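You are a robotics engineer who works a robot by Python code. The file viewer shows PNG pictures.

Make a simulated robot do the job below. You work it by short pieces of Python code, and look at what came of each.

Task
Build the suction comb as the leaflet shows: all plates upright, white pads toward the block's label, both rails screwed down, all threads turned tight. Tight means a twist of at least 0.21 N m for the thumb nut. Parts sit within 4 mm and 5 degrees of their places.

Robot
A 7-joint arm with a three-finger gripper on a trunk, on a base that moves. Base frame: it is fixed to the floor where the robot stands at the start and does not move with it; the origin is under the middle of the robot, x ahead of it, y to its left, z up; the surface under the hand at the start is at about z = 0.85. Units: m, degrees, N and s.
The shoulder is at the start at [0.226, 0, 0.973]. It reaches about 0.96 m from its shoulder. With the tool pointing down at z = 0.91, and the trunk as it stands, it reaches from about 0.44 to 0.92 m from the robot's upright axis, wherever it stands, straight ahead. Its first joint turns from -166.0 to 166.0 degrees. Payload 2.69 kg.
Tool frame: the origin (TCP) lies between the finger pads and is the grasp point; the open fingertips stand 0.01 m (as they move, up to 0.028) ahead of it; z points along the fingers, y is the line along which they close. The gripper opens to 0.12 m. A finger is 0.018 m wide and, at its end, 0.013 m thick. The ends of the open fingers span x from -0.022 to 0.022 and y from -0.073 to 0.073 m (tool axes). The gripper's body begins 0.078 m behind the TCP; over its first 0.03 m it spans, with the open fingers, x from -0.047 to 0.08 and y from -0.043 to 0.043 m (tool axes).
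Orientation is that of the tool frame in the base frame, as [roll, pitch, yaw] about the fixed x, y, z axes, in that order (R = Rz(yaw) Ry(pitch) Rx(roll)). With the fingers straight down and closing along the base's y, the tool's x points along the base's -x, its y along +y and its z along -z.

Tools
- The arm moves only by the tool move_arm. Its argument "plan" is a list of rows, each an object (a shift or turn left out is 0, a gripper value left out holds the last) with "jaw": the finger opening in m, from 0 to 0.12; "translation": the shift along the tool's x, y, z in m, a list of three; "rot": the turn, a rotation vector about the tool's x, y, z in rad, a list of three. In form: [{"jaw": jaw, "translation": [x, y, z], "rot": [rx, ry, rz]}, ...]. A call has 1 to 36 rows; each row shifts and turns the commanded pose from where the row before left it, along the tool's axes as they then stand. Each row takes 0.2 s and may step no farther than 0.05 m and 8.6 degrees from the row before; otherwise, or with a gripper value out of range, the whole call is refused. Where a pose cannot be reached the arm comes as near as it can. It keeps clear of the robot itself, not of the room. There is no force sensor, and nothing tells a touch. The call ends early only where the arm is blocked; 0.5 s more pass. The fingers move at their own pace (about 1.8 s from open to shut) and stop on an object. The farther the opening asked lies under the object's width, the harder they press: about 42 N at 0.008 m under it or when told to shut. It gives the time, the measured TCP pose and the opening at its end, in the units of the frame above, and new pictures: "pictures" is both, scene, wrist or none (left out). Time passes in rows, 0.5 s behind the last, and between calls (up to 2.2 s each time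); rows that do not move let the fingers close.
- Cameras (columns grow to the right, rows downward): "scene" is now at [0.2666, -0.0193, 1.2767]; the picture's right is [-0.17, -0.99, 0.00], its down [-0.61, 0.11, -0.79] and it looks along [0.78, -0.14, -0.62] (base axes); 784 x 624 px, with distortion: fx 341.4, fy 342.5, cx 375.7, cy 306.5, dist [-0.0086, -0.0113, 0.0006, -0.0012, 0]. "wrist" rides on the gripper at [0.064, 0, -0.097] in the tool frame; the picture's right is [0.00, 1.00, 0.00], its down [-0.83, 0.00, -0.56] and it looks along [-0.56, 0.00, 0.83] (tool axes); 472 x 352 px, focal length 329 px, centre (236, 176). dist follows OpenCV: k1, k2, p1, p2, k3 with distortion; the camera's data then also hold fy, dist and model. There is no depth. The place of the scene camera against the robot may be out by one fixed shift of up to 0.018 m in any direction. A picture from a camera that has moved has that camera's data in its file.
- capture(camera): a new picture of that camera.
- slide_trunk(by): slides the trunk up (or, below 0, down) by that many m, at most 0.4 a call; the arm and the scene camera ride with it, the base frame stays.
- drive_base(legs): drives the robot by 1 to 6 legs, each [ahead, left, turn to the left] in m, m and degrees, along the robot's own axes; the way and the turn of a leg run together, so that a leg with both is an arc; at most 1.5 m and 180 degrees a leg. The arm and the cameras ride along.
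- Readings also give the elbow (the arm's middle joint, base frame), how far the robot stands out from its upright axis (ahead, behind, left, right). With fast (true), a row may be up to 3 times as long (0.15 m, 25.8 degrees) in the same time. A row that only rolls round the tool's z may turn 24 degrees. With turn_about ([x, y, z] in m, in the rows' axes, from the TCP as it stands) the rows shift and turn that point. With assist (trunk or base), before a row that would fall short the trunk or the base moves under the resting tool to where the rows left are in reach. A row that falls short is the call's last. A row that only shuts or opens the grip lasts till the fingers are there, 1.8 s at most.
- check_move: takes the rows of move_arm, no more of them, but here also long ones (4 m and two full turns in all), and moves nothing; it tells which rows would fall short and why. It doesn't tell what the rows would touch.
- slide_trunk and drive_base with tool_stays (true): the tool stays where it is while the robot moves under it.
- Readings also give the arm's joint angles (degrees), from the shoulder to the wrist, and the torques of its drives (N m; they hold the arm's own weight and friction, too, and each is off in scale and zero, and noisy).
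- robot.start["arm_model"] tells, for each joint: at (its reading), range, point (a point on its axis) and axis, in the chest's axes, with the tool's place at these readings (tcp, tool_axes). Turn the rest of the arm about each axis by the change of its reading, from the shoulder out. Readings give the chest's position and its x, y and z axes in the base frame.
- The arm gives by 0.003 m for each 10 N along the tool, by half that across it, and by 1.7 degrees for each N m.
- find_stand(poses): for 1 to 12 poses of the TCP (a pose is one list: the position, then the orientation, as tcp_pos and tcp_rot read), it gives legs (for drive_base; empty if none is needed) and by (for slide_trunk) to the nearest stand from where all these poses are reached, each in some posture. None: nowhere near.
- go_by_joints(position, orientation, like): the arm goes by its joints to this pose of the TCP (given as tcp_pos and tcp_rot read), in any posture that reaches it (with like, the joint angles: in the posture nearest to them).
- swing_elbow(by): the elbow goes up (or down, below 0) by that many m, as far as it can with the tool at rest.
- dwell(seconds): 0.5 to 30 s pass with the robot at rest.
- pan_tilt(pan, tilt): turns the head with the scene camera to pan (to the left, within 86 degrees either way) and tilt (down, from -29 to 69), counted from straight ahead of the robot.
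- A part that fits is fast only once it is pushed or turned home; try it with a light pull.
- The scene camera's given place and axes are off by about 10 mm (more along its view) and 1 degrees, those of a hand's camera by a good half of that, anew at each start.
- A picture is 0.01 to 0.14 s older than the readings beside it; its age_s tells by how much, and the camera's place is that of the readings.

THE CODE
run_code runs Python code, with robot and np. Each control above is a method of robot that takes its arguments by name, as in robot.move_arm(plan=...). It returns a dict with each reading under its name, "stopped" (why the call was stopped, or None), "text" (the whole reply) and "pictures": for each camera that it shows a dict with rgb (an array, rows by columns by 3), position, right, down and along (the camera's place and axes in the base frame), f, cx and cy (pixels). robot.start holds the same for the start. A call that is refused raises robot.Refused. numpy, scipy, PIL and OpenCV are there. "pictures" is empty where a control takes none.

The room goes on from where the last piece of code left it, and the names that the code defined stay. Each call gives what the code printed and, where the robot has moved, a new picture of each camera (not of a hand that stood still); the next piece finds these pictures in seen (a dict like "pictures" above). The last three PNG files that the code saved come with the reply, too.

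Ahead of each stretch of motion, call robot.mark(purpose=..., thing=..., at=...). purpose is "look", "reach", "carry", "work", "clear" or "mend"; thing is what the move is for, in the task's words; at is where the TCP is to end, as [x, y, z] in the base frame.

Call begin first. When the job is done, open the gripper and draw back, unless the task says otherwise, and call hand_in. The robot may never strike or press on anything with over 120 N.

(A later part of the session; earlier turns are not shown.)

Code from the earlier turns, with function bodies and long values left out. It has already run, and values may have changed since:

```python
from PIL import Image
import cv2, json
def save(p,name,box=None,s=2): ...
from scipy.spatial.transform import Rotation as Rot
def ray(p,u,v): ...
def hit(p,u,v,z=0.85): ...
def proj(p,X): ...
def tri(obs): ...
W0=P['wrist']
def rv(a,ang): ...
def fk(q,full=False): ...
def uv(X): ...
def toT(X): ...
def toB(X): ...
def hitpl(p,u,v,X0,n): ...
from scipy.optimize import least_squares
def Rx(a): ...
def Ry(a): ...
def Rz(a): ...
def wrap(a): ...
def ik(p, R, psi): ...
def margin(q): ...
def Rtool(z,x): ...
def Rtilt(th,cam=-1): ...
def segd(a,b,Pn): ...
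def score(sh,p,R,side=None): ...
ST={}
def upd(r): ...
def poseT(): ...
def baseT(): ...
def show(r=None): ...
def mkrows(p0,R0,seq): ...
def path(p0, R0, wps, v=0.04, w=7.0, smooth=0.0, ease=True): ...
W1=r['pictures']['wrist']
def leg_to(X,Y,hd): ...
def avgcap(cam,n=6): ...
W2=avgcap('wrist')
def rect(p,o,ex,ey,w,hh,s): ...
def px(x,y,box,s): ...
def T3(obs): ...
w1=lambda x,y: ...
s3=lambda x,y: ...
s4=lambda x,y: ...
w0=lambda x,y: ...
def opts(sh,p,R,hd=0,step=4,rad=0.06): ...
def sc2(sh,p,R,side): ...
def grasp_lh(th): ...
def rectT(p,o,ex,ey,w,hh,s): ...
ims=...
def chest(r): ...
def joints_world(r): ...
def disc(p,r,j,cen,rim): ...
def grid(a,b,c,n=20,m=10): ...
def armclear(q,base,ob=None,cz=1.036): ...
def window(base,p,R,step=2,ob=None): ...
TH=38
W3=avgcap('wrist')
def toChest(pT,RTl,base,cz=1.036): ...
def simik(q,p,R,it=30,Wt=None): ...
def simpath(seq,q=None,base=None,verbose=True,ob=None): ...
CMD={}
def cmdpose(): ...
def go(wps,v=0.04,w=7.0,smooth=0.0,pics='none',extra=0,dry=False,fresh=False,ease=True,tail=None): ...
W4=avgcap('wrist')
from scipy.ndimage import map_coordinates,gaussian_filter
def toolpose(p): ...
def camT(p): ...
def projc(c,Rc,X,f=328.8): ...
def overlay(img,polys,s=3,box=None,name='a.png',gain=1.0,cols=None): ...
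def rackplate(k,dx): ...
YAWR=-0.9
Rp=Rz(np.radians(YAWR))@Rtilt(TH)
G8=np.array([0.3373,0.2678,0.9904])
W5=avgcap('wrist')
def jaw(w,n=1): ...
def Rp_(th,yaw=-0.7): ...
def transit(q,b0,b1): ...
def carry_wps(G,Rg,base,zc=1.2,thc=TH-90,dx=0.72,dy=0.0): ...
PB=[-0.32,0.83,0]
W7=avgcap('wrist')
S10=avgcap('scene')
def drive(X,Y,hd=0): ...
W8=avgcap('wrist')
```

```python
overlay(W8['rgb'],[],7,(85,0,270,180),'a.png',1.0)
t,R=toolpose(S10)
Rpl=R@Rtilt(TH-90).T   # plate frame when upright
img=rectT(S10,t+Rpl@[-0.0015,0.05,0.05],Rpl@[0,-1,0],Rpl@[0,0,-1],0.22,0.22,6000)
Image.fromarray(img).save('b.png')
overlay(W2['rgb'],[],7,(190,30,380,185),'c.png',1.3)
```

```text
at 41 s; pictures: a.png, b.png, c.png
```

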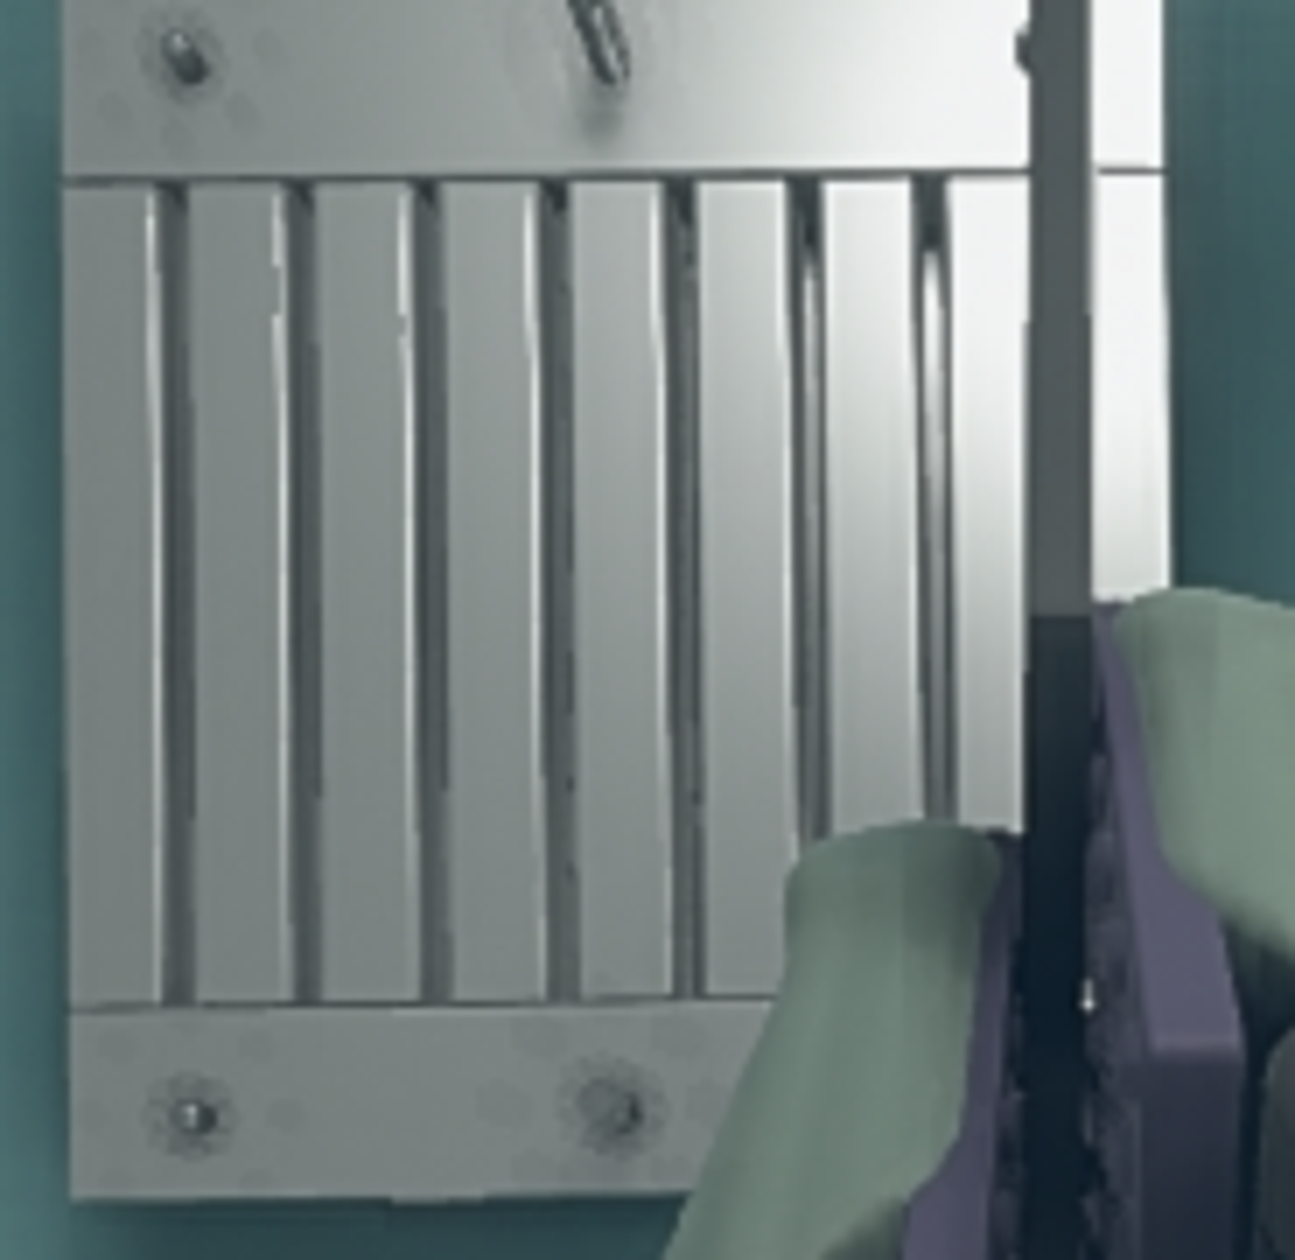

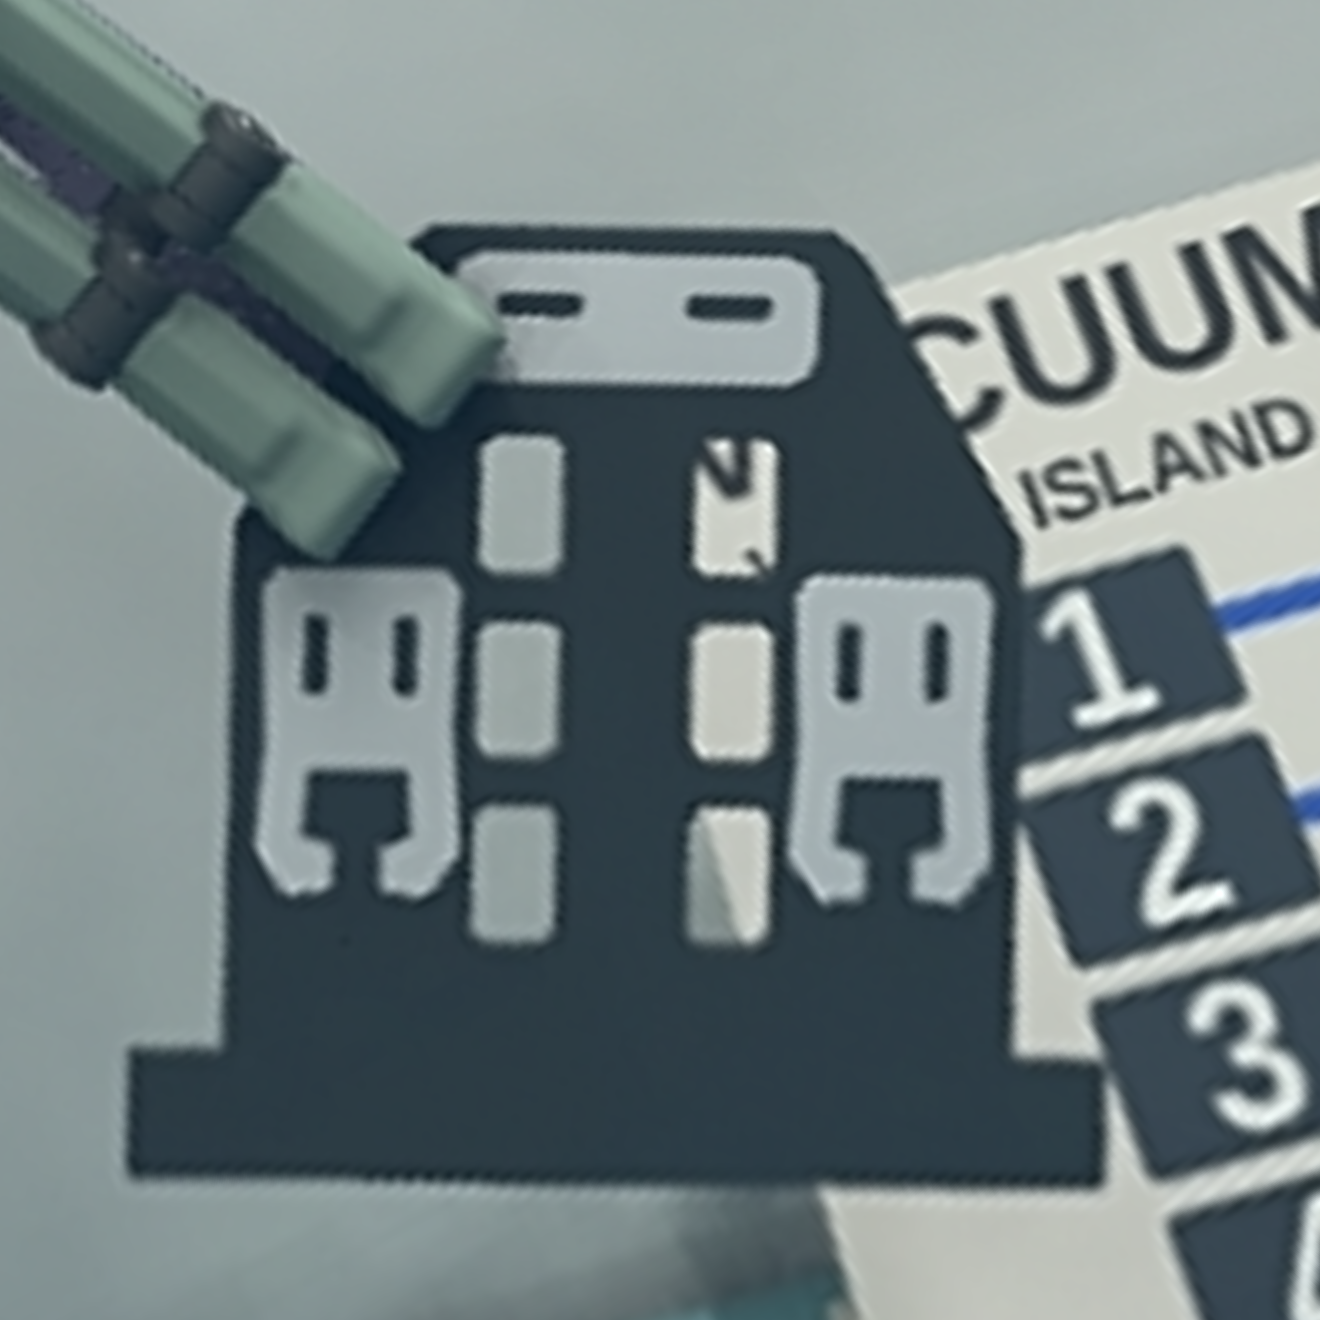

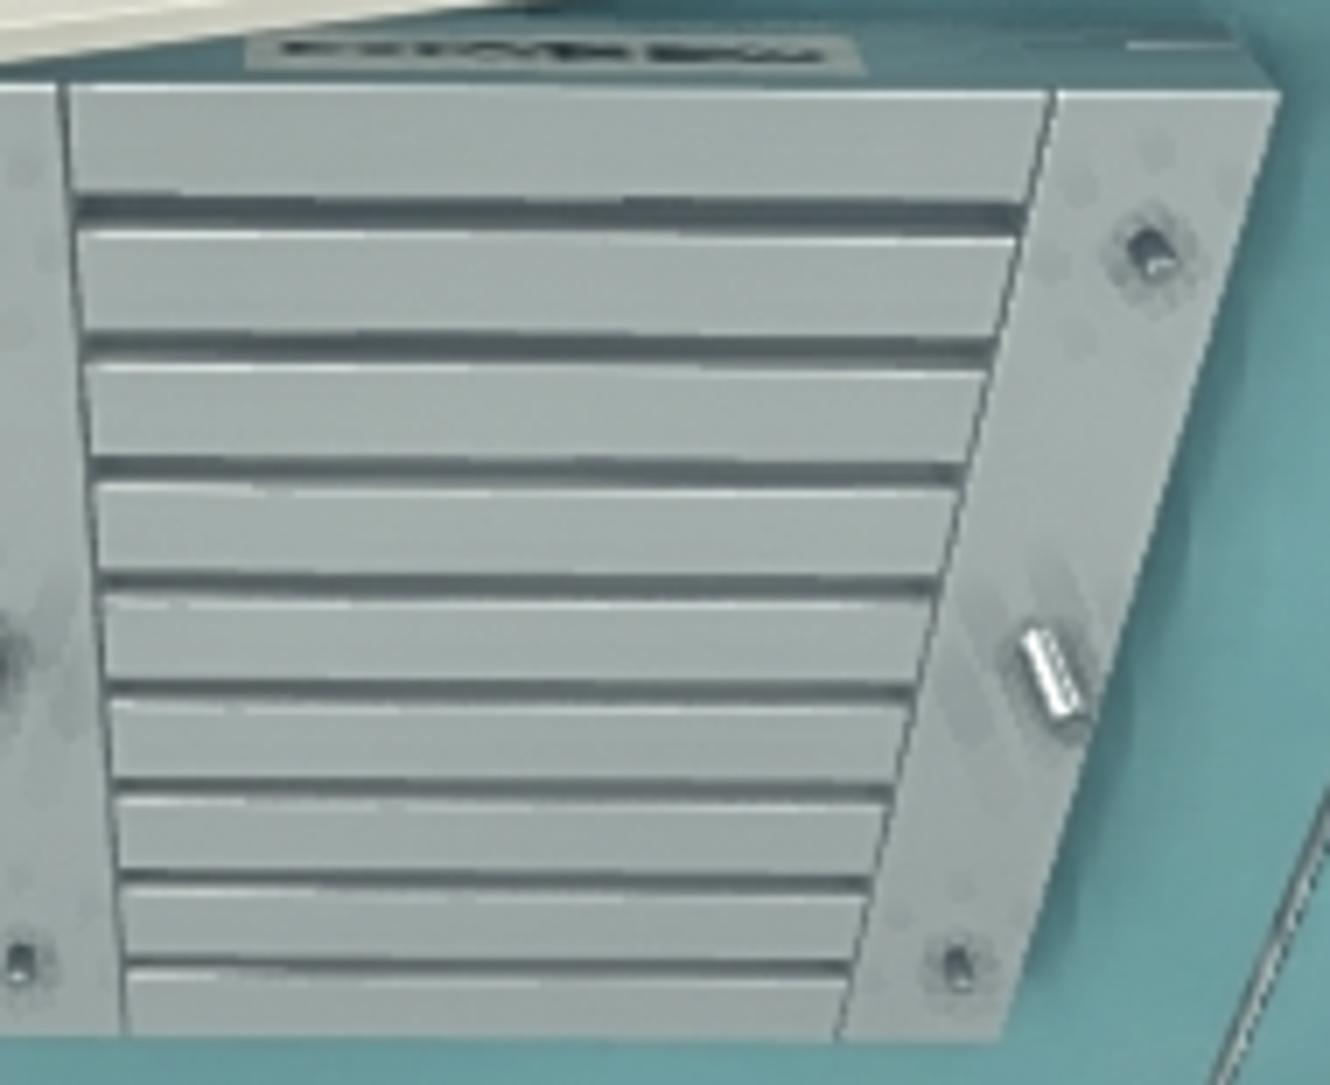

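```python
from matplotlib.path import Path as MPath
def polymask(polys,s=3):
    m=np.zeros((352,472),np.uint8)
    for pl_ in polys: cv2.fillPoly(m,[(np.array(pl_)/s).astype(np.int32)],1)
    return cv2.dilate(m,np.ones((7,7),np.uint8))>0
MASK_HELD=polymask([[(692,0),(692,350),(590,360),(540,545),(455,600),(465,690),(205,1056),(460,1056),(580,810),(640,790),(645,715),(692,715),(692,792),(712,792),(712,715),(735,802),(770,802),(780,870),(825,890),(940,1056),(1380,1056),(985,590),(985,460),(885,420),(830,265),(728,250),(728,0)]])
MASK_OPEN=polymask([[(0,510),(50,420),(180,408),(222,545),(0,825)],[(1265,310),(1416,310),(1416,945),(1365,945),(1160,625),(1200,510),(1250,505),(1220,460)]])
def gray(img): return img.astype(float)@[0.33,0.34,0.33]
def meas(img,a,b,mode,rng=2.5,mask=None,step=2.0,thr=4):
    a,b=np.array(a),np.array(b);L=np.linalg.norm(b-a)
    if L<3 or L>3000: return np.zeros((0,2))
    d=(b-a)/L;n=np.array([-d[1],d[0]]);ts=np.arange(1.5,L-1.4,step);c=a+ts[:,None]*d
    H,Wd=img.shape[:2];ok=(c[:,0]>rng+2)&(c[:,0]<Wd-rng-3)&(c[:,1]>rng+2)&(c[:,1]<H-rng-3);c=c[ok]
    if mask is not None and len(c): c=c[~mask[c[:,1].round().astype(int),c[:,0].round().astype(int)]]
    if not len(c): return np.zeros((0,2))
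    o=np.arange(-rng-1,rng+1.01,0.25);P_=c[:,None,None,:]+o[None,:,None,None]*n+np.array([-0.8,0,0.8])[None,None,:,None]*d
    pr=np.stack([map_coordinates(img[...,k].astype(float),[P_[...,1],P_[...,0]],order=1).mean(2) for k in range(3)],-1)
    pr=gaussian_filter(pr,(0,1.5,0),mode='nearest');g=pr.mean(2)
    if mode=='any': s=np.linalg.norm(pr[:,6:]-pr[:,:-6],axis=2)/1.7;oo=o[3:-3]
    elif mode=='+': s=g[:,6:]-g[:,:-6];oo=o[3:-3]
    elif mode=='-': s=g[:,:-6]-g[:,6:];oo=o[3:-3]
    elif mode=='dark': s=np.minimum(g[:,10:],g[:,:-10])*0.3+0.35*(g[:,10:]+g[:,:-10])-g[:,5:-5];oo=o[5:-5]
    i=s.argmax(1);k=np.arange(len(c));ok=(i>0)&(i<s.shape[1]-1)&(s[k,i]>thr);i=np.clip(i,1,s.shape[1]-2)
    y0,y1,y2=s[k,i-1],s[k,i],s[k,i+1];off=oo[i]+0.25*0.5*(y0-y2)/np.minimum(y0-2*y1+y2,-1e-9)
    return (c+off[:,None]*n)[ok]
def pc(c,Rc,X,f=328.8):
    Y=(np.atleast_2d(X)-c)@Rc;return np.stack([f*Y[:,0]/Y[:,2]+235.5,f*Y[:,1]/Y[:,2]+175.5],1)
MR0=np.stack([[0,1,0],[-np.cos(np.radians(33.8)),0,-np.sin(np.radians(33.8))],[-np.sin(np.radians(33.8)),0,np.cos(np.radians(33.8))]],1);MT0=np.array([0.064,0,-0.098])
MRg=Rot.from_euler('xyz',[-33.78,0.04,89.72],degrees=True).as_matrix();MTg=np.array([0.0643,0.0005,-0.0981])
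def prior_tool(p):
    t,R=toolpose(p);c,Rc=camT(p);R2=Rc@MRg.T;Rm=Rot.from_matrix([R,R2]).mean().as_matrix()
    return (t+c-Rm@MTg)/2,Rm
def rvm(v): return Rot.from_rotvec(v).as_matrix()
def camera(t,R,m): return t+R@(MT0+m[:3]),R@rvm(m[3:6])@MR0
def blockT(b,P_): return np.atleast_2d(P_)@Rz(b[3]).T+b[:3]
def block_segs(b,d,c):
    A,B,Bi,Pt,Wc=d[:5];cl=Rz(b[3]).T@(c-b[:3]);S=[]
    S+=[((A,-B,0),(A,B,0),'any',0),((-A,-B,0),(-A,B,0),'any',0),((-A,B,0),(A,B,0),'any',0),((-A,-B,0),(A,-B,0),'any',0)]
    xs=[(k-3.5)*Pt for k in range(8)];ed=[-A-0.003]+xs+[A+0.003]
    for sg in (-1,1):
        for i in range(9): S.append(((ed[i]+0.005,sg*Bi,0),(ed[i+1]-0.005,sg*Bi,0),'dark',0))
    for x in xs:
        sg=1 if cl[0]>x else -1
        S.append(((x+sg*Wc,-Bi+0.006,0),(x+sg*Wc,Bi-0.006,0),'in',-sg))
    return S
def segmeas(img,c,Rc,P0,P1,mode,inward,mask,rng,f=328.8):
    if min((P0-c)@Rc[:,2],(P1-c)@Rc[:,2])<0.03: return np.zeros((0,2))
    a,b_=pc(c,Rc,[P0,P1],f)
    if mode=='in':
        d=b_-a;n=np.array([-d[1],d[0]]);m=pc(c,Rc,(P0+P1)/2+inward*0.001,f)[0]-pc(c,Rc,(P0+P1)/2,f)[0];mode='-' if m@n>0 else '+'
    return meas(img,a,b_,mode,rng,mask)
def lineres(c,Rc,P0,P1,uv_,f=328.8):
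    a,b_=pc(c,Rc,[P0,P1],f);d=(b_-a)/np.linalg.norm(b_-a);return (uv_-a)@np.array([-d[1],d[0]])
BLK=np.array([0.4705,0.7365,0.881,np.radians(-0.5)]);BD=np.array([0.105,0.116,0.0795,0.024,0.0033])
ims=[]
for p_,bx_ in ((W2,(150,20,390,200)),(W8,(60,0,300,180))):
    c,Rc=camera(*prior_tool(p_),np.zeros(6))
    ims.append(overlay(p_['rgb'],[pc(c,Rc,blockT(BLK,[s[0],s[1]])) for s in block_segs(BLK,BD,c)],4,bx_,None))
Image.fromarray(np.hstack(ims)).save('a.png')
```

```text
Traceback (most recent call last):
  File "code34", line 2, in <module>
    from matplotlib.path import Path as MPath
ModuleNotFoundError: No module named 'matplotlib'
at 41 s; pictures: none, as the robot has not moved
```

```python
def polymask(polys,s=3):
    m=np.zeros((352,472),np.uint8)
    for pl_ in polys: cv2.fillPoly(m,[(np.array(pl_)/s).astype(np.int32)],1)
    return cv2.dilate(m,np.ones((7,7),np.uint8))>0
MASK_HELD=polymask([[(692,0),(692,350),(590,360),(540,545),(455,600),(465,690),(205,1056),(460,1056),(580,810),(640,790),(645,715),(692,715),(692,792),(712,792),(712,715),(735,802),(770,802),(780,870),(825,890),(940,1056),(1380,1056),(985,590),(985,460),(885,420),(830,265),(728,250),(728,0)]])
MASK_OPEN=polymask([[(0,510),(50,420),(180,408),(222,545),(0,825)],[(1265,310),(1416,310),(1416,945),(1365,945),(1160,625),(1200,510),(1250,505),(1220,460)]])
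def gray(img): return img.astype(float)@[0.33,0.34,0.33]
def meas(img,a,b,mode,rng=2.5,mask=None,step=2.0,thr=4):
    a,b=np.array(a),np.array(b);L=np.linalg.norm(b-a)
    if L<3 or L>3000: return np.zeros((0,2))
    d=(b-a)/L;n=np.array([-d[1],d[0]]);ts=np.arange(1.5,L-1.4,step);c=a+ts[:,None]*d
    H,Wd=img.shape[:2];ok=(c[:,0]>rng+2)&(c[:,0]<Wd-rng-3)&(c[:,1]>rng+2)&(c[:,1]<H-rng-3);c=c[ok]
    if mask is not None and len(c): c=c[~mask[c[:,1].round().astype(int),c[:,0].round().astype(int)]]
    if not len(c): return np.zeros((0,2))
    o=np.arange(-rng-1,rng+1.01,0.25);P_=c[:,None,None,:]+o[None,:,None,None]*n+np.array([-0.8,0,0.8])[None,None,:,None]*d
    pr=np.stack([map_coordinates(img[...,k].astype(float),[P_[...,1],P_[...,0]],order=1).mean(2) for k in range(3)],-1)
    pr=gaussian_filter(pr,(0,1.5,0),mode='nearest');g=pr.mean(2)
    if mode=='any': s=np.linalg.norm(pr[:,6:]-pr[:,:-6],axis=2)/1.7;oo=o[3:-3]
    elif mode=='+': s=g[:,6:]-g[:,:-6];oo=o[3:-3]
    elif mode=='-': s=g[:,:-6]-g[:,6:];oo=o[3:-3]
    elif mode=='dark': s=np.minimum(g[:,10:],g[:,:-10])*0.3+0.35*(g[:,10:]+g[:,:-10])-g[:,5:-5];oo=o[5:-5]
    i=s.argmax(1);k=np.arange(len(c));ok=(i>0)&(i<s.shape[1]-1)&(s[k,i]>thr);i=np.clip(i,1,s.shape[1]-2)
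    y0,y1,y2=s[k,i-1],s[k,i],s[k,i+1];off=oo[i]+0.25*0.5*(y0-y2)/np.minimum(y0-2*y1+y2,-1e-9)
    return (c+off[:,None]*n)[ok]
def pc(c,Rc,X,f=328.8):
    Y=(np.atleast_2d(X)-c)@Rc;return np.stack([f*Y[:,0]/Y[:,2]+235.5,f*Y[:,1]/Y[:,2]+175.5],1)
MR0=np.stack([[0,1,0],[-np.cos(np.radians(33.8)),0,-np.sin(np.radians(33.8))],[-np.sin(np.radians(33.8)),0,np.cos(np.radians(33.8))]],1);MT0=np.array([0.064,0,-0.098])
MRg=Rot.from_euler('xyz',[-33.78,0.04,89.72],degrees=True).as_matrix();MTg=np.array([0.0643,0.0005,-0.0981])
def prior_tool(p):
    t,R=toolpose(p);c,Rc=camT(p);R2=Rc@MRg.T;Rm=Rot.from_matrix([R,R2]).mean().as_matrix()
    return (t+c-Rm@MTg)/2,Rm
def rvm(v): return Rot.from_rotvec(v).as_matrix()
def camera(t,R,m): return t+R@(MT0+m[:3]),R@rvm(m[3:6])@MR0
def blockT(b,P_): return np.atleast_2d(P_)@Rz(b[3]).T+b[:3]
def block_segs(b,d,c):
    A,B,Bi,Pt,Wc=d[:5];cl=Rz(b[3]).T@(c-b[:3]);S=[]
    S+=[((A,-B,0),(A,B,0),'any',0),((-A,-B,0),(-A,B,0),'any',0),((-A,B,0),(A,B,0),'any',0),((-A,-B,0),(A,-B,0),'any',0)]
    xs=[(k-3.5)*Pt for k in range(8)];ed=[-A-0.003]+xs+[A+0.003]
    for sg in (-1,1):
        for i in range(9): S.append(((ed[i]+0.005,sg*Bi,0),(ed[i+1]-0.005,sg*Bi,0),'dark',0))
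    for x in xs:
        sg=1 if cl[0]>x else -1
        S.append(((x+sg*Wc,-Bi+0.006,0),(x+sg*Wc,Bi-0.006,0),'in',-sg))
    return S
def segmeas(img,c,Rc,P0,P1,mode,inward,mask,rng,f=328.8):
    if min((P0-c)@Rc[:,2],(P1-c)@Rc[:,2])<0.03: return np.zeros((0,2))
    a,b_=pc(c,Rc,[P0,P1],f)
    if mode=='in':
        d=b_-a;n=np.array([-d[1],d[0]]);m=pc(c,Rc,(P0+P1)/2+inward*0.001,f)[0]-pc(c,Rc,(P0+P1)/2,f)[0];mode='-' if m@n>0 else '+'
    return meas(img,a,b_,mode,rng,mask)
def lineres(c,Rc,P0,P1,uv_,f=328.8):
    a,b_=pc(c,Rc,[P0,P1],f);d=(b_-a)/np.linalg.norm(b_-a);return (uv_-a)@np.array([-d[1],d[0]])
BLK=np.array([0.4705,0.7365,0.881,np.radians(-0.5)]);BD=np.array([0.105,0.116,0.0795,0.024,0.0033])
ims=[]
for p_,bx_ in ((W2,(150,20,390,200)),(W8,(60,0,300,180))):
    c,Rc=camera(*prior_tool(p_),np.zeros(6))
    ims.append(overlay(p_['rgb'],[pc(c,Rc,blockT(BLK,[s[0],s[1]])) for s in block_segs(BLK,BD,c)],4,bx_,None))
Image.fromarray(np.hstack(ims)).save('a.png')
```

```text
at 41 s; pictures: a.png
```

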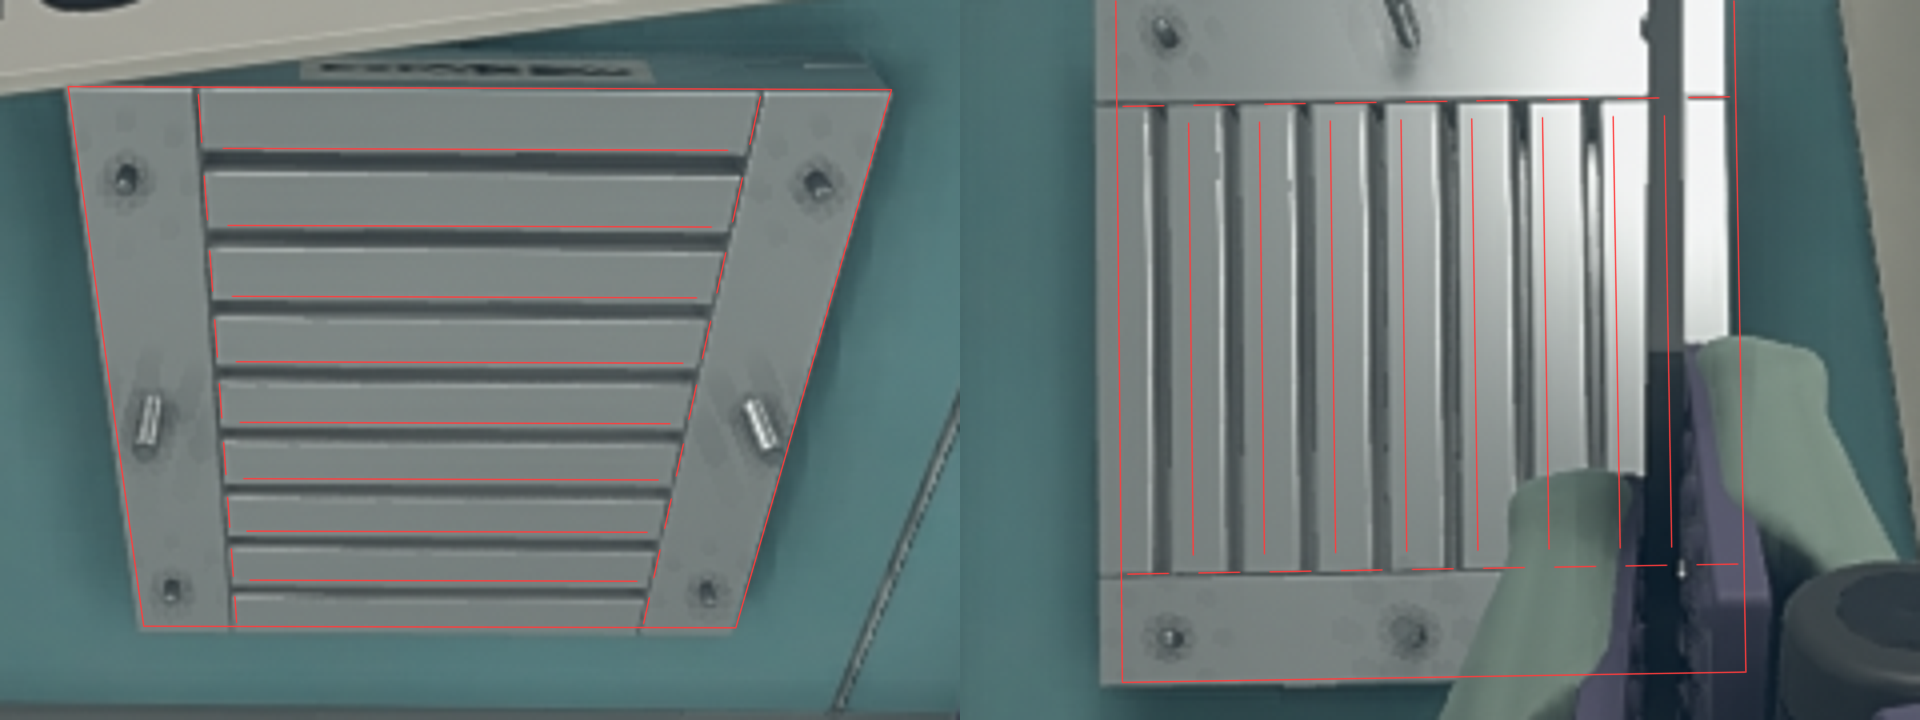

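```python
VIEWS=dict(W0=W0,W1=W1,W2=W2,W3=W3,W4=W4,W5=W5,W7=W7,W8=W8)
def p3(x,y): return np.array(px(x,y,(0,0),3))
def blob(img,uv_,kind,rad=4):
    u,v=uv_
    for _ in range(3):
        yy,xx=np.mgrid[int(round(v))-rad-1:int(round(v))+rad+2,int(round(u))-rad-1:int(round(u))+rad+2];ok=(np.hypot(xx-u,yy-v)<=rad)&(xx>=0)&(yy>=0)&(xx<img.shape[1])&(yy<img.shape[0])
        xx,yy=xx[ok],yy[ok];I=img[yy,xx].astype(float)
        s={'blue':-I[:,2],'red':I[:,0]-I[:,1],'gold':-I[:,0]}[kind];lo,hi=np.percentile(s,25),s.max();w=np.clip((s-lo)/(hi-lo)-0.25,0,0.5)
        u,v=(w*xx).sum()/w.sum(),(w*yy).sum()/w.sum()
    return np.array([u,v])
PTS={}
def addp(n,vw,uv_,kind=None,sig=0.25,rad=4):
    PTS.setdefault(n,[]).append((vw,blob(VIEWS[vw]['rgb'],uv_,kind,rad) if kind else np.array(uv_),sig))
for n,vw,x,y in [('r2m','W0',187,831),('r2b','W0',334,925),('r2a','W3',866,552),('r2m','W3',1009,556),('r2b','W3',1151,559),('r2a','W7',306,637),('r2m','W7',305,812)]: addp(n,vw,p3(x,y),'blue',rad=5)
for n,vw,x,y in [('l4','W3',509,467),('l3','W3',599,470),('l2','W3',689,472),('l1','W3',778,476),('l4','W7',555,205),('l3','W7',553,299),('l2','W7',553,394)]: addp(n,vw,p3(x,y),'red',rad=5)
del PTS['l1']
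for n,vw,x,y in [('nA','W1',394,719),('nA','W4',222,395),('nA','W5',149,422),('nB','W1',240,646),('nB','W4',24,255)]: addp(n,vw,p3(x,y),None,0.6)
addp('nA','W2',px(633,779,(0,30),6),None,0.6)
BPT=[('W4',(1,-1),p3(271,503)),('W4',(-1,-1),p3(656,505)),('W5',(1,-1),p3(223,541)),('W1',(1,-1),p3(496,821))]
# plates
def outline(s):
    H,Ht,Hs,Lf,Lb,Lt=s
    return np.array([(-Lf,0),(Lf,0),(Lf,Ht),(Lb,Ht),(Lb,Hs),(Lt,H),(-Lt,H),(-Lb,Hs),(-Lb,Ht),(-Lf,Ht),(-Lf,0)])
def rackpts(rk,pk,k,lh,dx):
    lh=np.atleast_2d(lh);L=np.stack([dx+(k-8)*rk[4]+pk[0]+pk[2]*(lh[:,0]+0.06),-lh[:,1]+pk[1],lh[:,0]],1)
    return L@Rz(rk[3]).T+rk[:3]
def plate_edges(vw,c,Rc,rk,PK,sh,ks,mask,rng):
    img=VIEWS[vw]['rgb'];G_=gaussian_filter(gray(img),0.6);o=outline(sh);res=[];sil={}
    for k in ks:
        m=np.zeros((352,472),np.uint8)
        for dx in (-.0015,.0015): cv2.fillPoly(m,[pc(c,Rc,rackpts(rk,PK[k-1],k,o,dx)).round().astype(np.int32)],1)
        sil[k]=m
    for k in ks:
        other=cv2.dilate(sum(sil[j] for j in ks if j!=k).clip(0,1).astype(np.uint8),np.ones((5,5),np.uint8))>0
        for i in range(10):
            a,b_=o[i],o[i+1];L=np.linalg.norm(b_-a);d=(b_-a)/L;nrm=np.array([d[1],-d[0]]);sa=0.005 if i in (4,5,6) else 0.001
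            a2,b2=a+d*sa,b_-d*sa
            f_=lambda lh,dx:pc(c,Rc,rackpts(rk,PK[k-1],k,lh,dx))
            mid=(a+b_)/2;e=f_(b2,0)[0]-f_(a2,0)[0];n=np.array([-e[1],e[0]])/np.linalg.norm(e);sg=np.sign((f_(mid+nrm*0.001,0)[0]-f_(mid,0)[0])@n)
            if abs((f_(mid+nrm*0.01,0)[0]-f_(mid,0)[0])@n)<1.5: continue
            dx=0.0015*np.sign((f_(mid,0.001)[0]-f_(mid,0)[0])@n*sg)
            uv_=meas(img,f_(a2,dx)[0],f_(b2,dx)[0],'+' if sg>0 else '-',rng,other|mask,thr=14)
            if len(uv_)>1: res.append((vw,k,i,dx,uv_))
    return res
VN=list(VIEWS);PRI={n:prior_tool(VIEWS[n]) for n in VN}
X0=dict(m=np.zeros(6),v=np.zeros((len(VN),6)),b=BLK.copy(),d=BD.copy(),rk=np.array([0.338,0.397,0.937,np.radians(-0.7),0.0325]),pk=np.zeros((8,3)),sh=np.array([0.15,0.02,0.103,0.078,0.0635,0.035]),
  pts=np.array([toT(tri([(VIEWS[vw],*u_) for vw,u_,_ in PTS[n]])[0]) for n in PTS]))
def pack(X): return np.concatenate([X[k].ravel() for k in X])
def unpack(x,X):
    o={};i=0
    for k in X: o[k]=x[i:i+X[k].size].reshape(X[k].shape);i+=X[k].size
    return o
def vtool(X,n):
    t,R=PRI[n];v=X['v'][VN.index(n)];return t+v[:3],rvm(v[3:])@R
def vcam(X,n): return camera(*vtool(X,n),X['m'])
def resid(x):
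    X=unpack(x,X0);C={n:vcam(X,n) for n in VN};r=[X['m'][:3]/0.004,X['m'][3:]/0.008,(X['v'][:,:3]/0.0007).ravel(),(X['v'][:,3:]/0.0015).ravel(),(X['pk']/[0.0004,0.0005,0.006]).ravel(),(X['d']-BD)/0.003,(X['sh']-X00['sh'])/0.003,(X['rk']-X00['rk'])/[.02,.02,.02,.05,.002],(X['b']-BLK)/0.03]
    r+=[[(X['sh'][3]/X['sh'][4]-976/793)/0.004,(X['sh'][0]/X['sh'][3]-950/488)/0.015]]
    for j,n in enumerate(PTS):
        for vw,u_,sg in PTS[n]: r.append((pc(*C[vw],X['pts'][j])[0]-u_)/sg)
    for vw,s,u_ in BPT: r.append((pc(*C[vw],blockT(X['b'],[s[0]*X['d'][0],s[1]*X['d'][1],0]))[0]-u_)/0.6)
    SG={}
    for vw,i,u_ in BED:
        if vw not in SG: SG[vw]=block_segs(X['b'],X['d'],C[vw][0])
        P_=blockT(X['b'],SG[vw][i][:2]);r.append(lineres(*C[vw],P_[0],P_[1],u_)/(0.25*np.sqrt(max(1,len(u_)/4))))
    o=outline(X['sh'])
    for vw,k,i,dx,u_ in PED:
        P_=rackpts(X['rk'],X['pk'][k-1],k,o[i:i+2],dx);r.append(lineres(*C[vw],P_[0],P_[1],u_)/(0.35*np.sqrt(max(1,len(u_)/3))))
    for vw,uv_,col in GPL: r.append([(pc(*camera(np.zeros(3),np.eye(3),X['m']),uv_)[0,0]-col)/0.4])
    return np.concatenate(r)
GPL=[('W5',np.array([0,0,0.027]),235.9),('W5',np.array([0,0,-0.012]),235.9)]
X00={k:v.copy() for k,v in X0.items()};BED=[];PED=[]
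BPT+=[('W2',(1,-1),np.array(px(208,1005,(150,10),6))),('W2',(-1,-1),np.array(px(100,192,(150,10),6))),('W2',(1,1),np.array(px(1100,1010,(150,10),6))),('W2',(-1,1),np.array(px(1337,199,(150,10),6))),('W8',(1,1),np.array(px(70,1199,(85,0),7)))]
sol=least_squares(resid,pack(X0),loss='soft_l1',f_scale=2,x_scale=0.001);X=unpack(sol.x,X0)
def rep(X):
    print('mount mm',X['m'][:3]*1000,'deg',np.degrees(X['m'][3:]));print('blk',X['b'][:3],np.degrees(X['b'][3]),X['d']);print('rack',X['rk'][:3],np.degrees(X['rk'][3]),X['rk'][4],X['sh'])
    for n,v in zip(VN,X['v']): print(n,(v[:3]*1000).round(1),np.degrees(v[3:]).round(2))
    print({n:p.round(4).tolist() for n,p in zip(PTS,X['pts'])})
rep(X);print(sol.cost)
```

```text
mount mm [-0.8759 -0.6097  4.21  ] deg [-0.2719 -0.2106 -0.0267]
blk [0.4729 0.7375 0.8819] -0.7347991583581587 [0.1051 0.1155 0.0795 0.024  0.0033]
rack [0.338 0.397 0.937] -0.7000000000000122 0.0325 [0.1506 0.02   0.103  0.0774 0.0629 0.035 ]
W0 [-0.1  0.2 -0.1] [0.01 0.01 0.02]
W1 [0.1 0.1 0.1] [ 0.02 -0.02 -0.01]
W2 [0.1 0.2 0.3] [-0.   -0.02  0.01]
W3 [ 0.2 -0.1  0. ] [-0.   -0.02 -0.02]
W4 [ 0.  -0.1 -0.3] [-0.02  0.01 -0.01]
W5 [ 0.  0. -0.] [-0.01  0.   -0.01]
W7 [-0.1 -0.1  0.1] [-0.01  0.01  0.01]
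W8 [-0.3 -0.2 -0.1] [-0.02  0.03 -0.01]
{'r2m': [0.5204, 0.2127, 0.8635], 'r2b': [0.5207, 0.2929, 0.8643], 'r2a': [0.5193, 0.1324, 0.8633], 'l4': [0.3909, -0.0389, 0.9444], 'l3': [0.3916, -0.0026, 0.9446], 'l2': [0.3923, 0.0337, 0.9449], 'nA': [0.549, 0.5015, 0.8721], 'nB': [0.5653, 0.3956, 0.8723]}
6.032496263778287
at 41 s; pictures: none, as the robot has not moved
```

```python
MASK_W4=polymask([[(520,345),(630,345),(630,700),(540,780),(400,1056),(140,1056),(345,600)],[(790,250),(910,250),(980,410),(1105,440),(1105,570),(1416,940),(1416,1056),(950,1056),(780,700)]])
MASK_W5=polymask([[(540,345),(650,345),(650,700),(570,780),(440,1056),(160,1056),(380,600)],[(765,250),(885,250),(950,410),(1065,440),(1065,570),(1416,980),(1416,1056),(910,1056),(755,700)]])
MASK_W1=MASK_OPEN|polymask([[(905,380),(1035,520),(980,690),(830,600)]])
MK=dict(W0=MASK_OPEN|polymask([[(1220,800),(1416,800),(1416,1056),(1220,1056)]]),W1=MASK_W1,W4=MASK_W4,W5=MASK_W5,W2=MASK_OPEN,W8=MASK_HELD)
def getedges(X,rng):
    BED=[];PED=[]
    for vw in BVIEWS:
        c,Rc=vcam(X,vw)
        for i,s in enumerate(block_segs(X['b'],X['d'],c)):
            P_=blockT(X['b'],s[:2]);u_=segmeas(VIEWS[vw]['rgb'],c,Rc,P_[0],P_[1],s[2],np.array([s[3],0,0.]),MK[vw],min(rng,2.0))
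            if len(u_)>1: BED.append((vw,i,u_))
    for vw,ks in (('W0',range(3,9)),('W1',range(1,9)),('W4',range(2,9)),('W5',range(3,9))):
        PED+=plate_edges(vw,*vcam(X,vw),X['rk'],X['pk'],X['sh'],list(ks),MK[vw],rng)
    return BED,PED
BVIEWS=['W2','W8']
BPT=BPT[:4]
for rng in (5,3,2):
    BED,PED=getedges(X,rng)
    sol=least_squares(resid,pack(X),loss='cauchy',f_scale=2,x_scale=0.001,max_nfev=25);X=unpack(sol.x,X0)
rep(X);print(sol.cost,len(sol.fun));print(X['pk']*[1000,1000,57.3])
ims=[]
for vw in ('W0','W1','W4','W5'):
    c,Rc=vcam(X,vw);pl_=[[u] for e in PED if e[0]==vw for u in e[4]];n0=len(pl_)
    pl_+=[pc(c,Rc,rackpts(X['rk'],X['pk'][k-1],k,outline(X['sh']),0.0015 if vw in('W4','W5') else -0.0015)) for k in range(2,9)]
    ims.append(overlay(VIEWS[vw]['rgb'],pl_,2,None,None,1.5,[(0,255,0)]*n0+[(255,60,60)]*8))
Image.fromarray(np.vstack([np.hstack(ims[:2]),np.hstack(ims[2:])])).save('a.png')
```

```text
mount mm [-1.5768 -1.3689  2.0255] deg [-0.2449 -0.0047 -0.7679]
blk [0.4711 0.7388 0.884 ] -0.0571997936309137 [0.1053 0.1155 0.079  0.0241 0.0032]
rack [0.3354 0.401  0.9377] -0.5147406518482239 0.03180119930161818 [0.1498 0.019  0.1036 0.0767 0.0616 0.0341]
W0 [ 0.5 -0.  -0.4] [-0.01  0.09 -0.  ]
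W1 [-0.2  0.1  0.1] [ 0.05 -0.07  0.01]
W2 [-0.   0.6  0.1] [ 0.04 -0.04 -0.  ]
W3 [ 0.4 -0.1  0.1] [ 0.   -0.05 -0.05]
W4 [-0.9  0.2  2.3] [-0.05  0.03 -0.4 ]
W5 [ 0.8 -0.5 -0.9] [-0.   -0.12 -0.01]
W7 [-0.2  0.   0.2] [0.01 0.02 0.03]
W8 [-0.3 -0.3 -0. ] [-0.08  0.09  0.01]
{'r2m': [0.5149, 0.2144, 0.8671], 'r2b': [0.5138, 0.2936, 0.868], 'r2a': [0.5148, 0.1347, 0.8669], 'l4': [0.3901, -0.0369, 0.9478], 'l3': [0.3903, -0.0008, 0.9478], 'l2': [0.3907, 0.0354, 0.9479], 'nA': [0.5503, 0.5048, 0.8729], 'nB': [0.5729, 0.4051, 0.8707]}
198.88283633070026 2383
[[-0.2543  0.1621 -0.053 ]
 [ 0.1434  0.2423 -0.1004]
 [-0.0057  0.2035  0.0585]
 [ 0.1114  0.1122  0.1741]
 [ 0.3694 -0.0397  0.1457]
 [-0.0606 -0.3519  0.3462]
 [-0.651  -0.1605  0.922 ]
 [ 0.1388 -0.1877  0.4658]]
at 41 s; pictures: a.png
```

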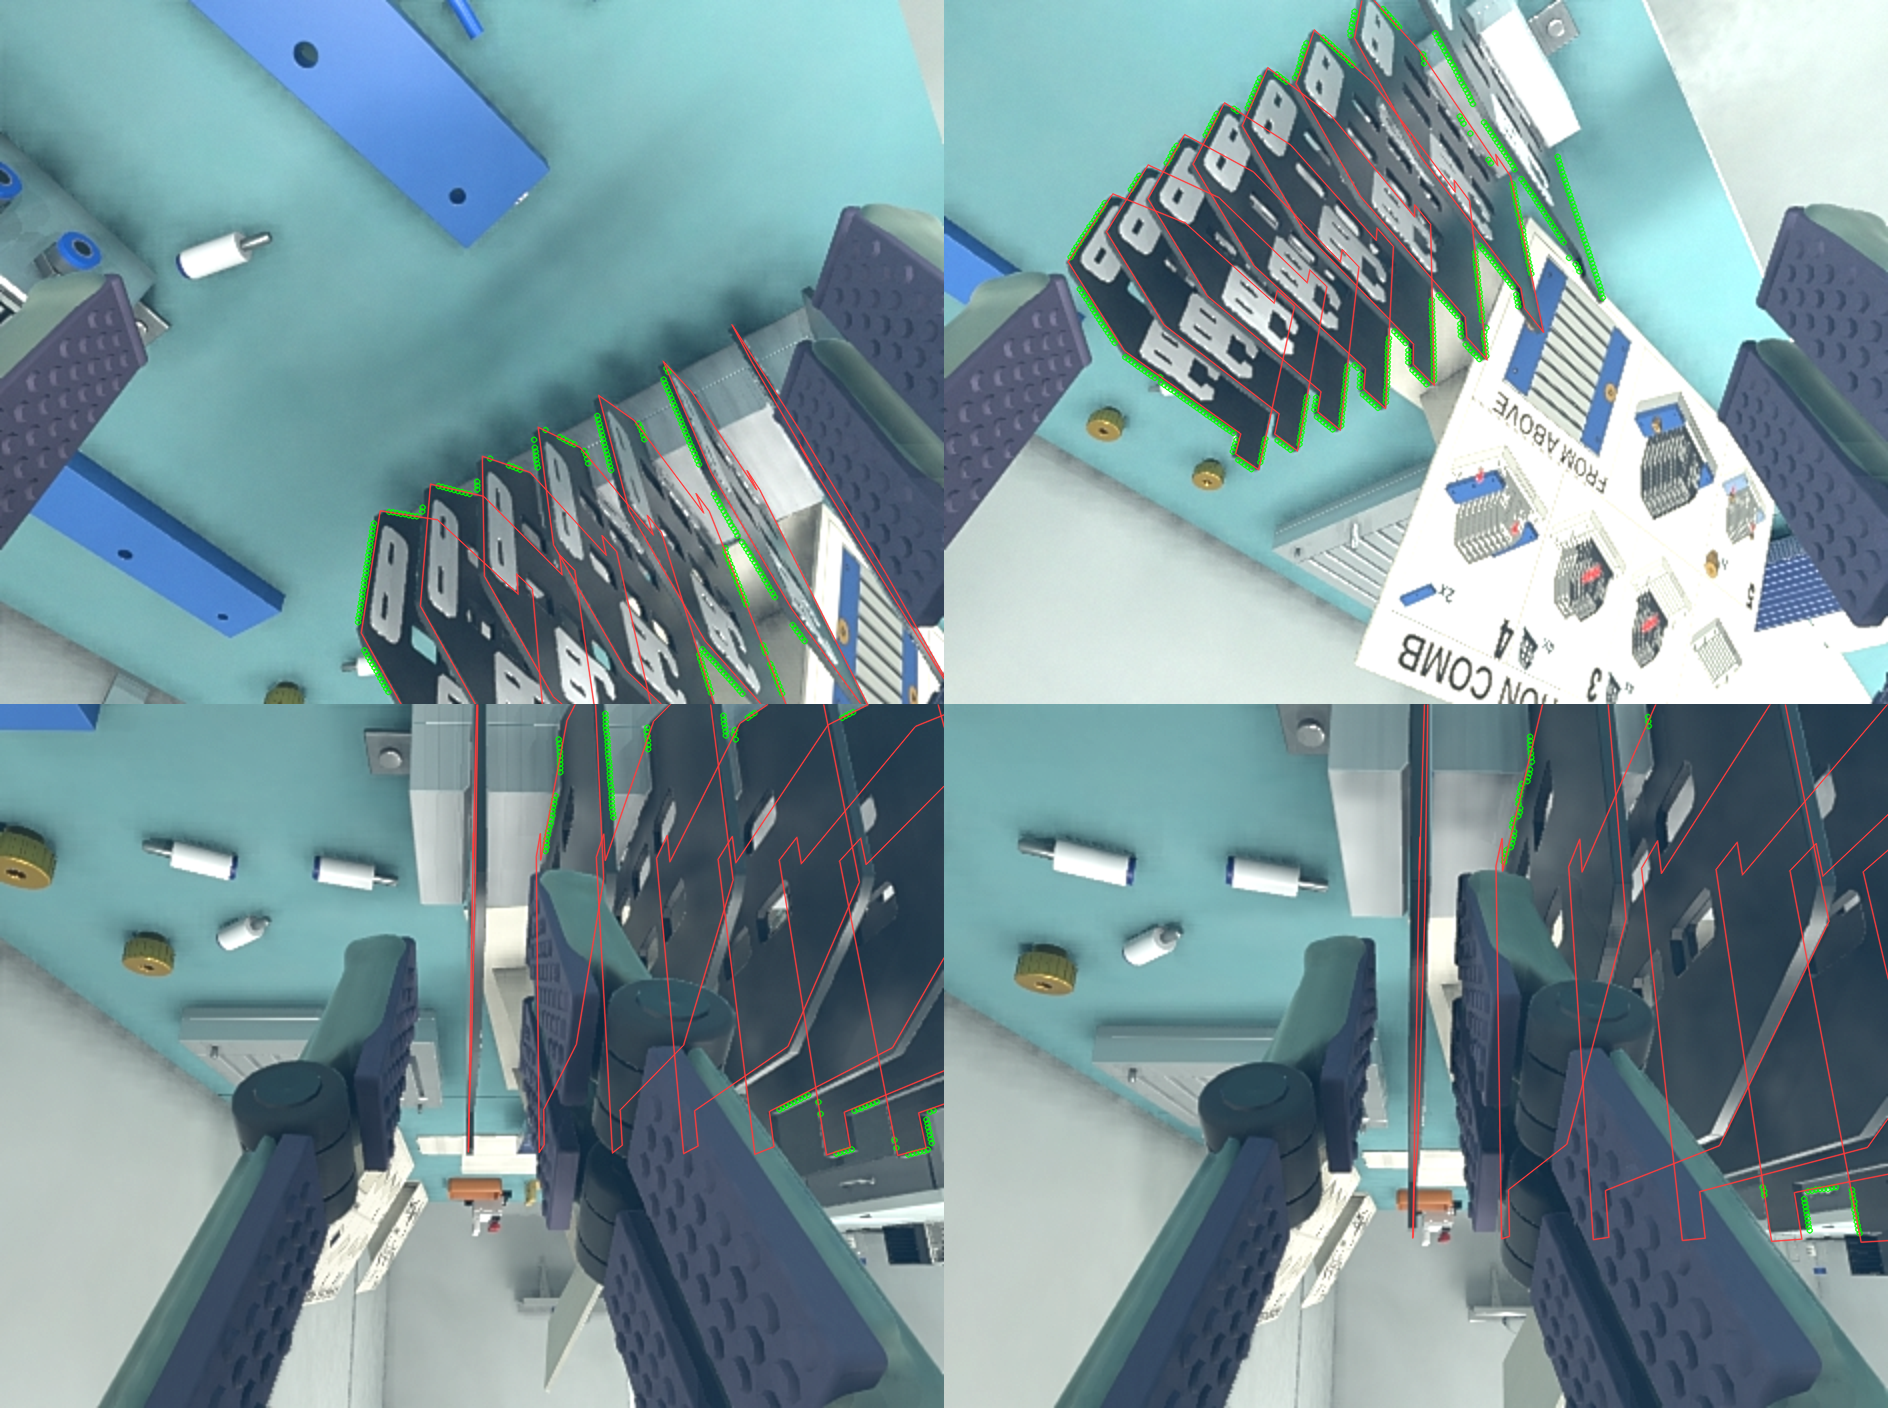

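```python
def rim_edges(vw,c,Rc,rk,PK,sh,ks,mask,rng,img=None,kmax=8):
    img=VIEWS[vw]['rgb'] if img is None else img;o=outline(sh);res=[]
    for k in ks:
        m=np.zeros((352,472),np.uint8)
        for j in range(k+1,kmax+1):
            for dx in (-.0015,.0015): cv2.fillPoly(m,[pc(c,Rc,rackpts(rk,PK[j-1],j,o,dx)).round().astype(np.int32)],1)
        other=cv2.dilate(m,np.ones((7,7),np.uint8))>0
        for i in (3,4,5):
            a,b_=o[i],o[i+1];d=(b_-a)/np.linalg.norm(b_-a);a2,b2=a+d*0.005,b_-d*0.005
            if k==kmax:
                if i==3: a2=a+d*0.03
                for dx,sgn in ((0.0015,-1),(-0.0015,1)):
                    A_,B_=pc(c,Rc,rackpts(rk,PK[k-1],k,[a2,b2],dx));e=B_-A_;n=np.array([-e[1],e[0]])
                    u_=meas(img,A_,B_,'+' if n[0]*sgn>0 else '-',rng,mask,thr=10)
                    if len(u_)>1 and dx>0 and i!=5 or (len(u_)>1 and dx<0 and i==4): res.append((vw,k,i,dx,u_))
                continue
            A_,B_=pc(c,Rc,rackpts(rk,PK[k-1],k,[a2,b2],0.0015));e=B_-A_;n=np.array([-e[1],e[0]]);Q=pc(c,Rc,rackpts(rk,PK[k-1],k,[a2],-0.0015))[0]
            u_=meas(img,A_,B_,'+' if (Q-A_)@n>0 else '-',rng,other|mask,thr=5)
            if len(u_)>2: res.append((vw,k,i,0.0015,u_))
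    return res
def tlines(t):
    z,yaw,xf,xb,ys=t;f_=lambda P_:np.array(P_)@Rz(yaw).T
    return dict(front=f_([[xf,-0.3,z],[xf,0.8,z]]),back=f_([[xb,-0.3,z],[xb,0.9,z]]))
TL=[]
for vw,nm,a_,b_ in (('W7','front',(1341,10),(1341,280)),('W7','front',(1341,660),(1343,930)),('W2','back',(200,588),(1050,597)),('W3','back',(730,678),(1080,686)),('W7','back',(49,370),(40,980)),('W8','back',(150,10),(149,640)),('W0','front',(1352,10),(1414,205))):
    TL.append((vw,nm,meas(VIEWS[vw]['rgb'],p3(*a_),p3(*b_),'any',2.0)))
X0=dict(X00);X0['t']=np.array([0.851,0,0.0,0.655,0.93]);resid0=resid
def resid2(x):
    X=unpack(x,X0);L=tlines(X['t']);r=[resid0(x),(X['t']-X0['t'])/[0.005,0.05,0.05,0.05,0.05]]
    for vw,nm,u_ in TL:
        c,Rc=vcam(X,vw);P_=L[nm];d=(P_[1]-P_[0]);n=Rc.T@np.cross(P_[0]-c,d);n/=np.linalg.norm(n[:2])
        r.append((np.c_[u_-[235.5,175.5],np.full(len(u_),328.8)]@n)/(0.3*np.sqrt(len(u_)/4)))
    return np.concatenate(r)
def getedges(X,rng):
    BED=[];PED=[]
    for vw in BVIEWS:
        c,Rc=vcam(X,vw)
        for i,s in enumerate(block_segs(X['b'],X['d'],c)):
            P_=blockT(X['b'],s[:2]);u_=segmeas(VIEWS[vw]['rgb'],c,Rc,P_[0],P_[1],s[2],np.array([s[3],0,0.]),MK[vw],min(rng,2.0))
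            if len(u_)>1: BED.append((vw,i,u_))
    for vw,ks in (('W0',range(3,9)),('W1',range(1,9))):
        PED+=[e for e in plate_edges(vw,*vcam(X,vw),X['rk'],X['pk'],X['sh'],list(ks),MK[vw],rng) if e[2] not in (7,8,9) and not(e[2]==6 and e[1]<8)]
    for vw in ('W4','W5'): PED+=rim_edges(vw,*vcam(X,vw),X['rk'],X['pk'],X['sh'],range(3,9),MK[vw],rng)
    return BED,PED
def gn(fun,x,it=6,fs=2.0):
    for _ in range(it):
        r=fun(x);J=np.stack([(fun(x+1e-6*e)-r)/1e-6 for e in np.eye(len(x))],1)
        for _ in range(1):
            w=1/(1+(r/fs)**2);H=J.T@(J*w[:,None]);x=x-np.linalg.solve(H+1e-3*np.eye(len(x)),J.T@(w*r))
    return x,np.linalg.inv(H+1e-3*np.eye(len(x))),fun(x)
X=dict(X);X['t']=X0['t'].copy();X['v']=X['v']*0;X['pk']=X['pk']*0
for rng,fs in ((4,8),(3,4),(2,2)):
    BED,PED=getedges(X,rng);x,Cov,rr=gn(resid2,pack(X),4,fs);X=unpack(x,X0)
rep(X);print(np.sum(np.log1p((rr/2)**2))*2,len(rr),X['t'],np.degrees(X['t'][1]));print((X['pk']*[1000,1000,57.3]).T.round(2));SD=unpack(np.sqrt(np.diag(Cov)),X0);print('sd',SD['m']*[1e3,1e3,1e3,57,57,57],SD['b'],SD['d'],SD['sh'])
ims=[]
for vw in ('W4','W5'):
    c,Rc=vcam(X,vw);pl_=[[u] for e in PED if e[0]==vw for u in e[4]];n0=len(pl_)
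    pl_+=[pc(c,Rc,rackpts(X['rk'],X['pk'][k-1],k,outline(X['sh'])[1:7],0.0015)) for k in range(2,9)]
    ims.append(overlay(VIEWS[vw]['rgb'],pl_,4,(220,0,472,280),None,1.7,[(0,255,0)]*n0+[(255,60,60)]*8))
Image.fromarray(np.hstack(ims)).save('a.png')
```

```text
mount mm [-1.5602 -1.1436  4.6159] deg [-0.2871 -0.089  -0.4794]
blk [0.4715 0.7379 0.8823] -0.3567484789066773 [0.1052 0.1153 0.0789 0.024  0.0032]
rack [0.3365 0.4005 0.9349] -0.8933006483768201 0.03178897215320067 [0.15   0.0192 0.1027 0.077  0.0624 0.0333]
W0 [ 0.1  0.2 -0.8] [-0.    0.1  -0.06]
W1 [-0.3 -0.4  0.3] [ 0.1  -0.07 -0.1 ]
W2 [-0.3  0.4  0.1] [ 0.   -0.01 -0.02]
W3 [-0.  -0.3 -0.2] [-0.03  0.01 -0.02]
W4 [ 0.   0.6 -0.1] [ 0.02 -0.14 -0.02]
W5 [ 1.3 -5.   1.2] [-0.08  0.03  0.07]
W7 [-0.2  0.2 -0.2] [0.06 0.03 0.07]
W8 [-0.1 -0.3  0. ] [-0.06  0.08  0.01]
{'r2m': [0.517, 0.2138, 0.8633], 'r2b': [0.517, 0.2936, 0.8637], 'r2a': [0.5163, 0.1337, 0.8636], 'l4': [0.3902, -0.0378, 0.9448], 'l3': [0.3906, -0.0016, 0.9449], 'l2': [0.3911, 0.0346, 0.945], 'nA': [0.549, 0.5037, 0.8711], 'nB': [0.5654, 0.3985, 0.8732]}
202.4863174417429 3076 [ 0.8501 -0.0139  0.0267  0.6426  0.93  ] -0.7983313008377502
[[-0.2  -0.04  0.13  0.3   0.96 -1.98 -1.21  0.27]
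 [ 0.2  -0.07  0.36  0.07  0.25 -0.74 -0.05 -0.23]
 [-0.05 -0.03  0.17  0.2   0.01  1.51  1.75  0.7 ]]
sd [0.6509 0.1782 0.9576 0.0559 0.0669 0.0839] [0.0007 0.0007 0.0009 0.0017] [0.0003 0.0003 0.0002 0.0001 0.0001] [0.0004 0.0002 0.0006 0.0004 0.0003 0.0003]
at 41 s; pictures: none, as the robot has not moved
```

```python
Image.fromarray(np.hstack(ims)[:,:1980]).save('a.png')
```

```text
at 41 s; pictures: a.png
```

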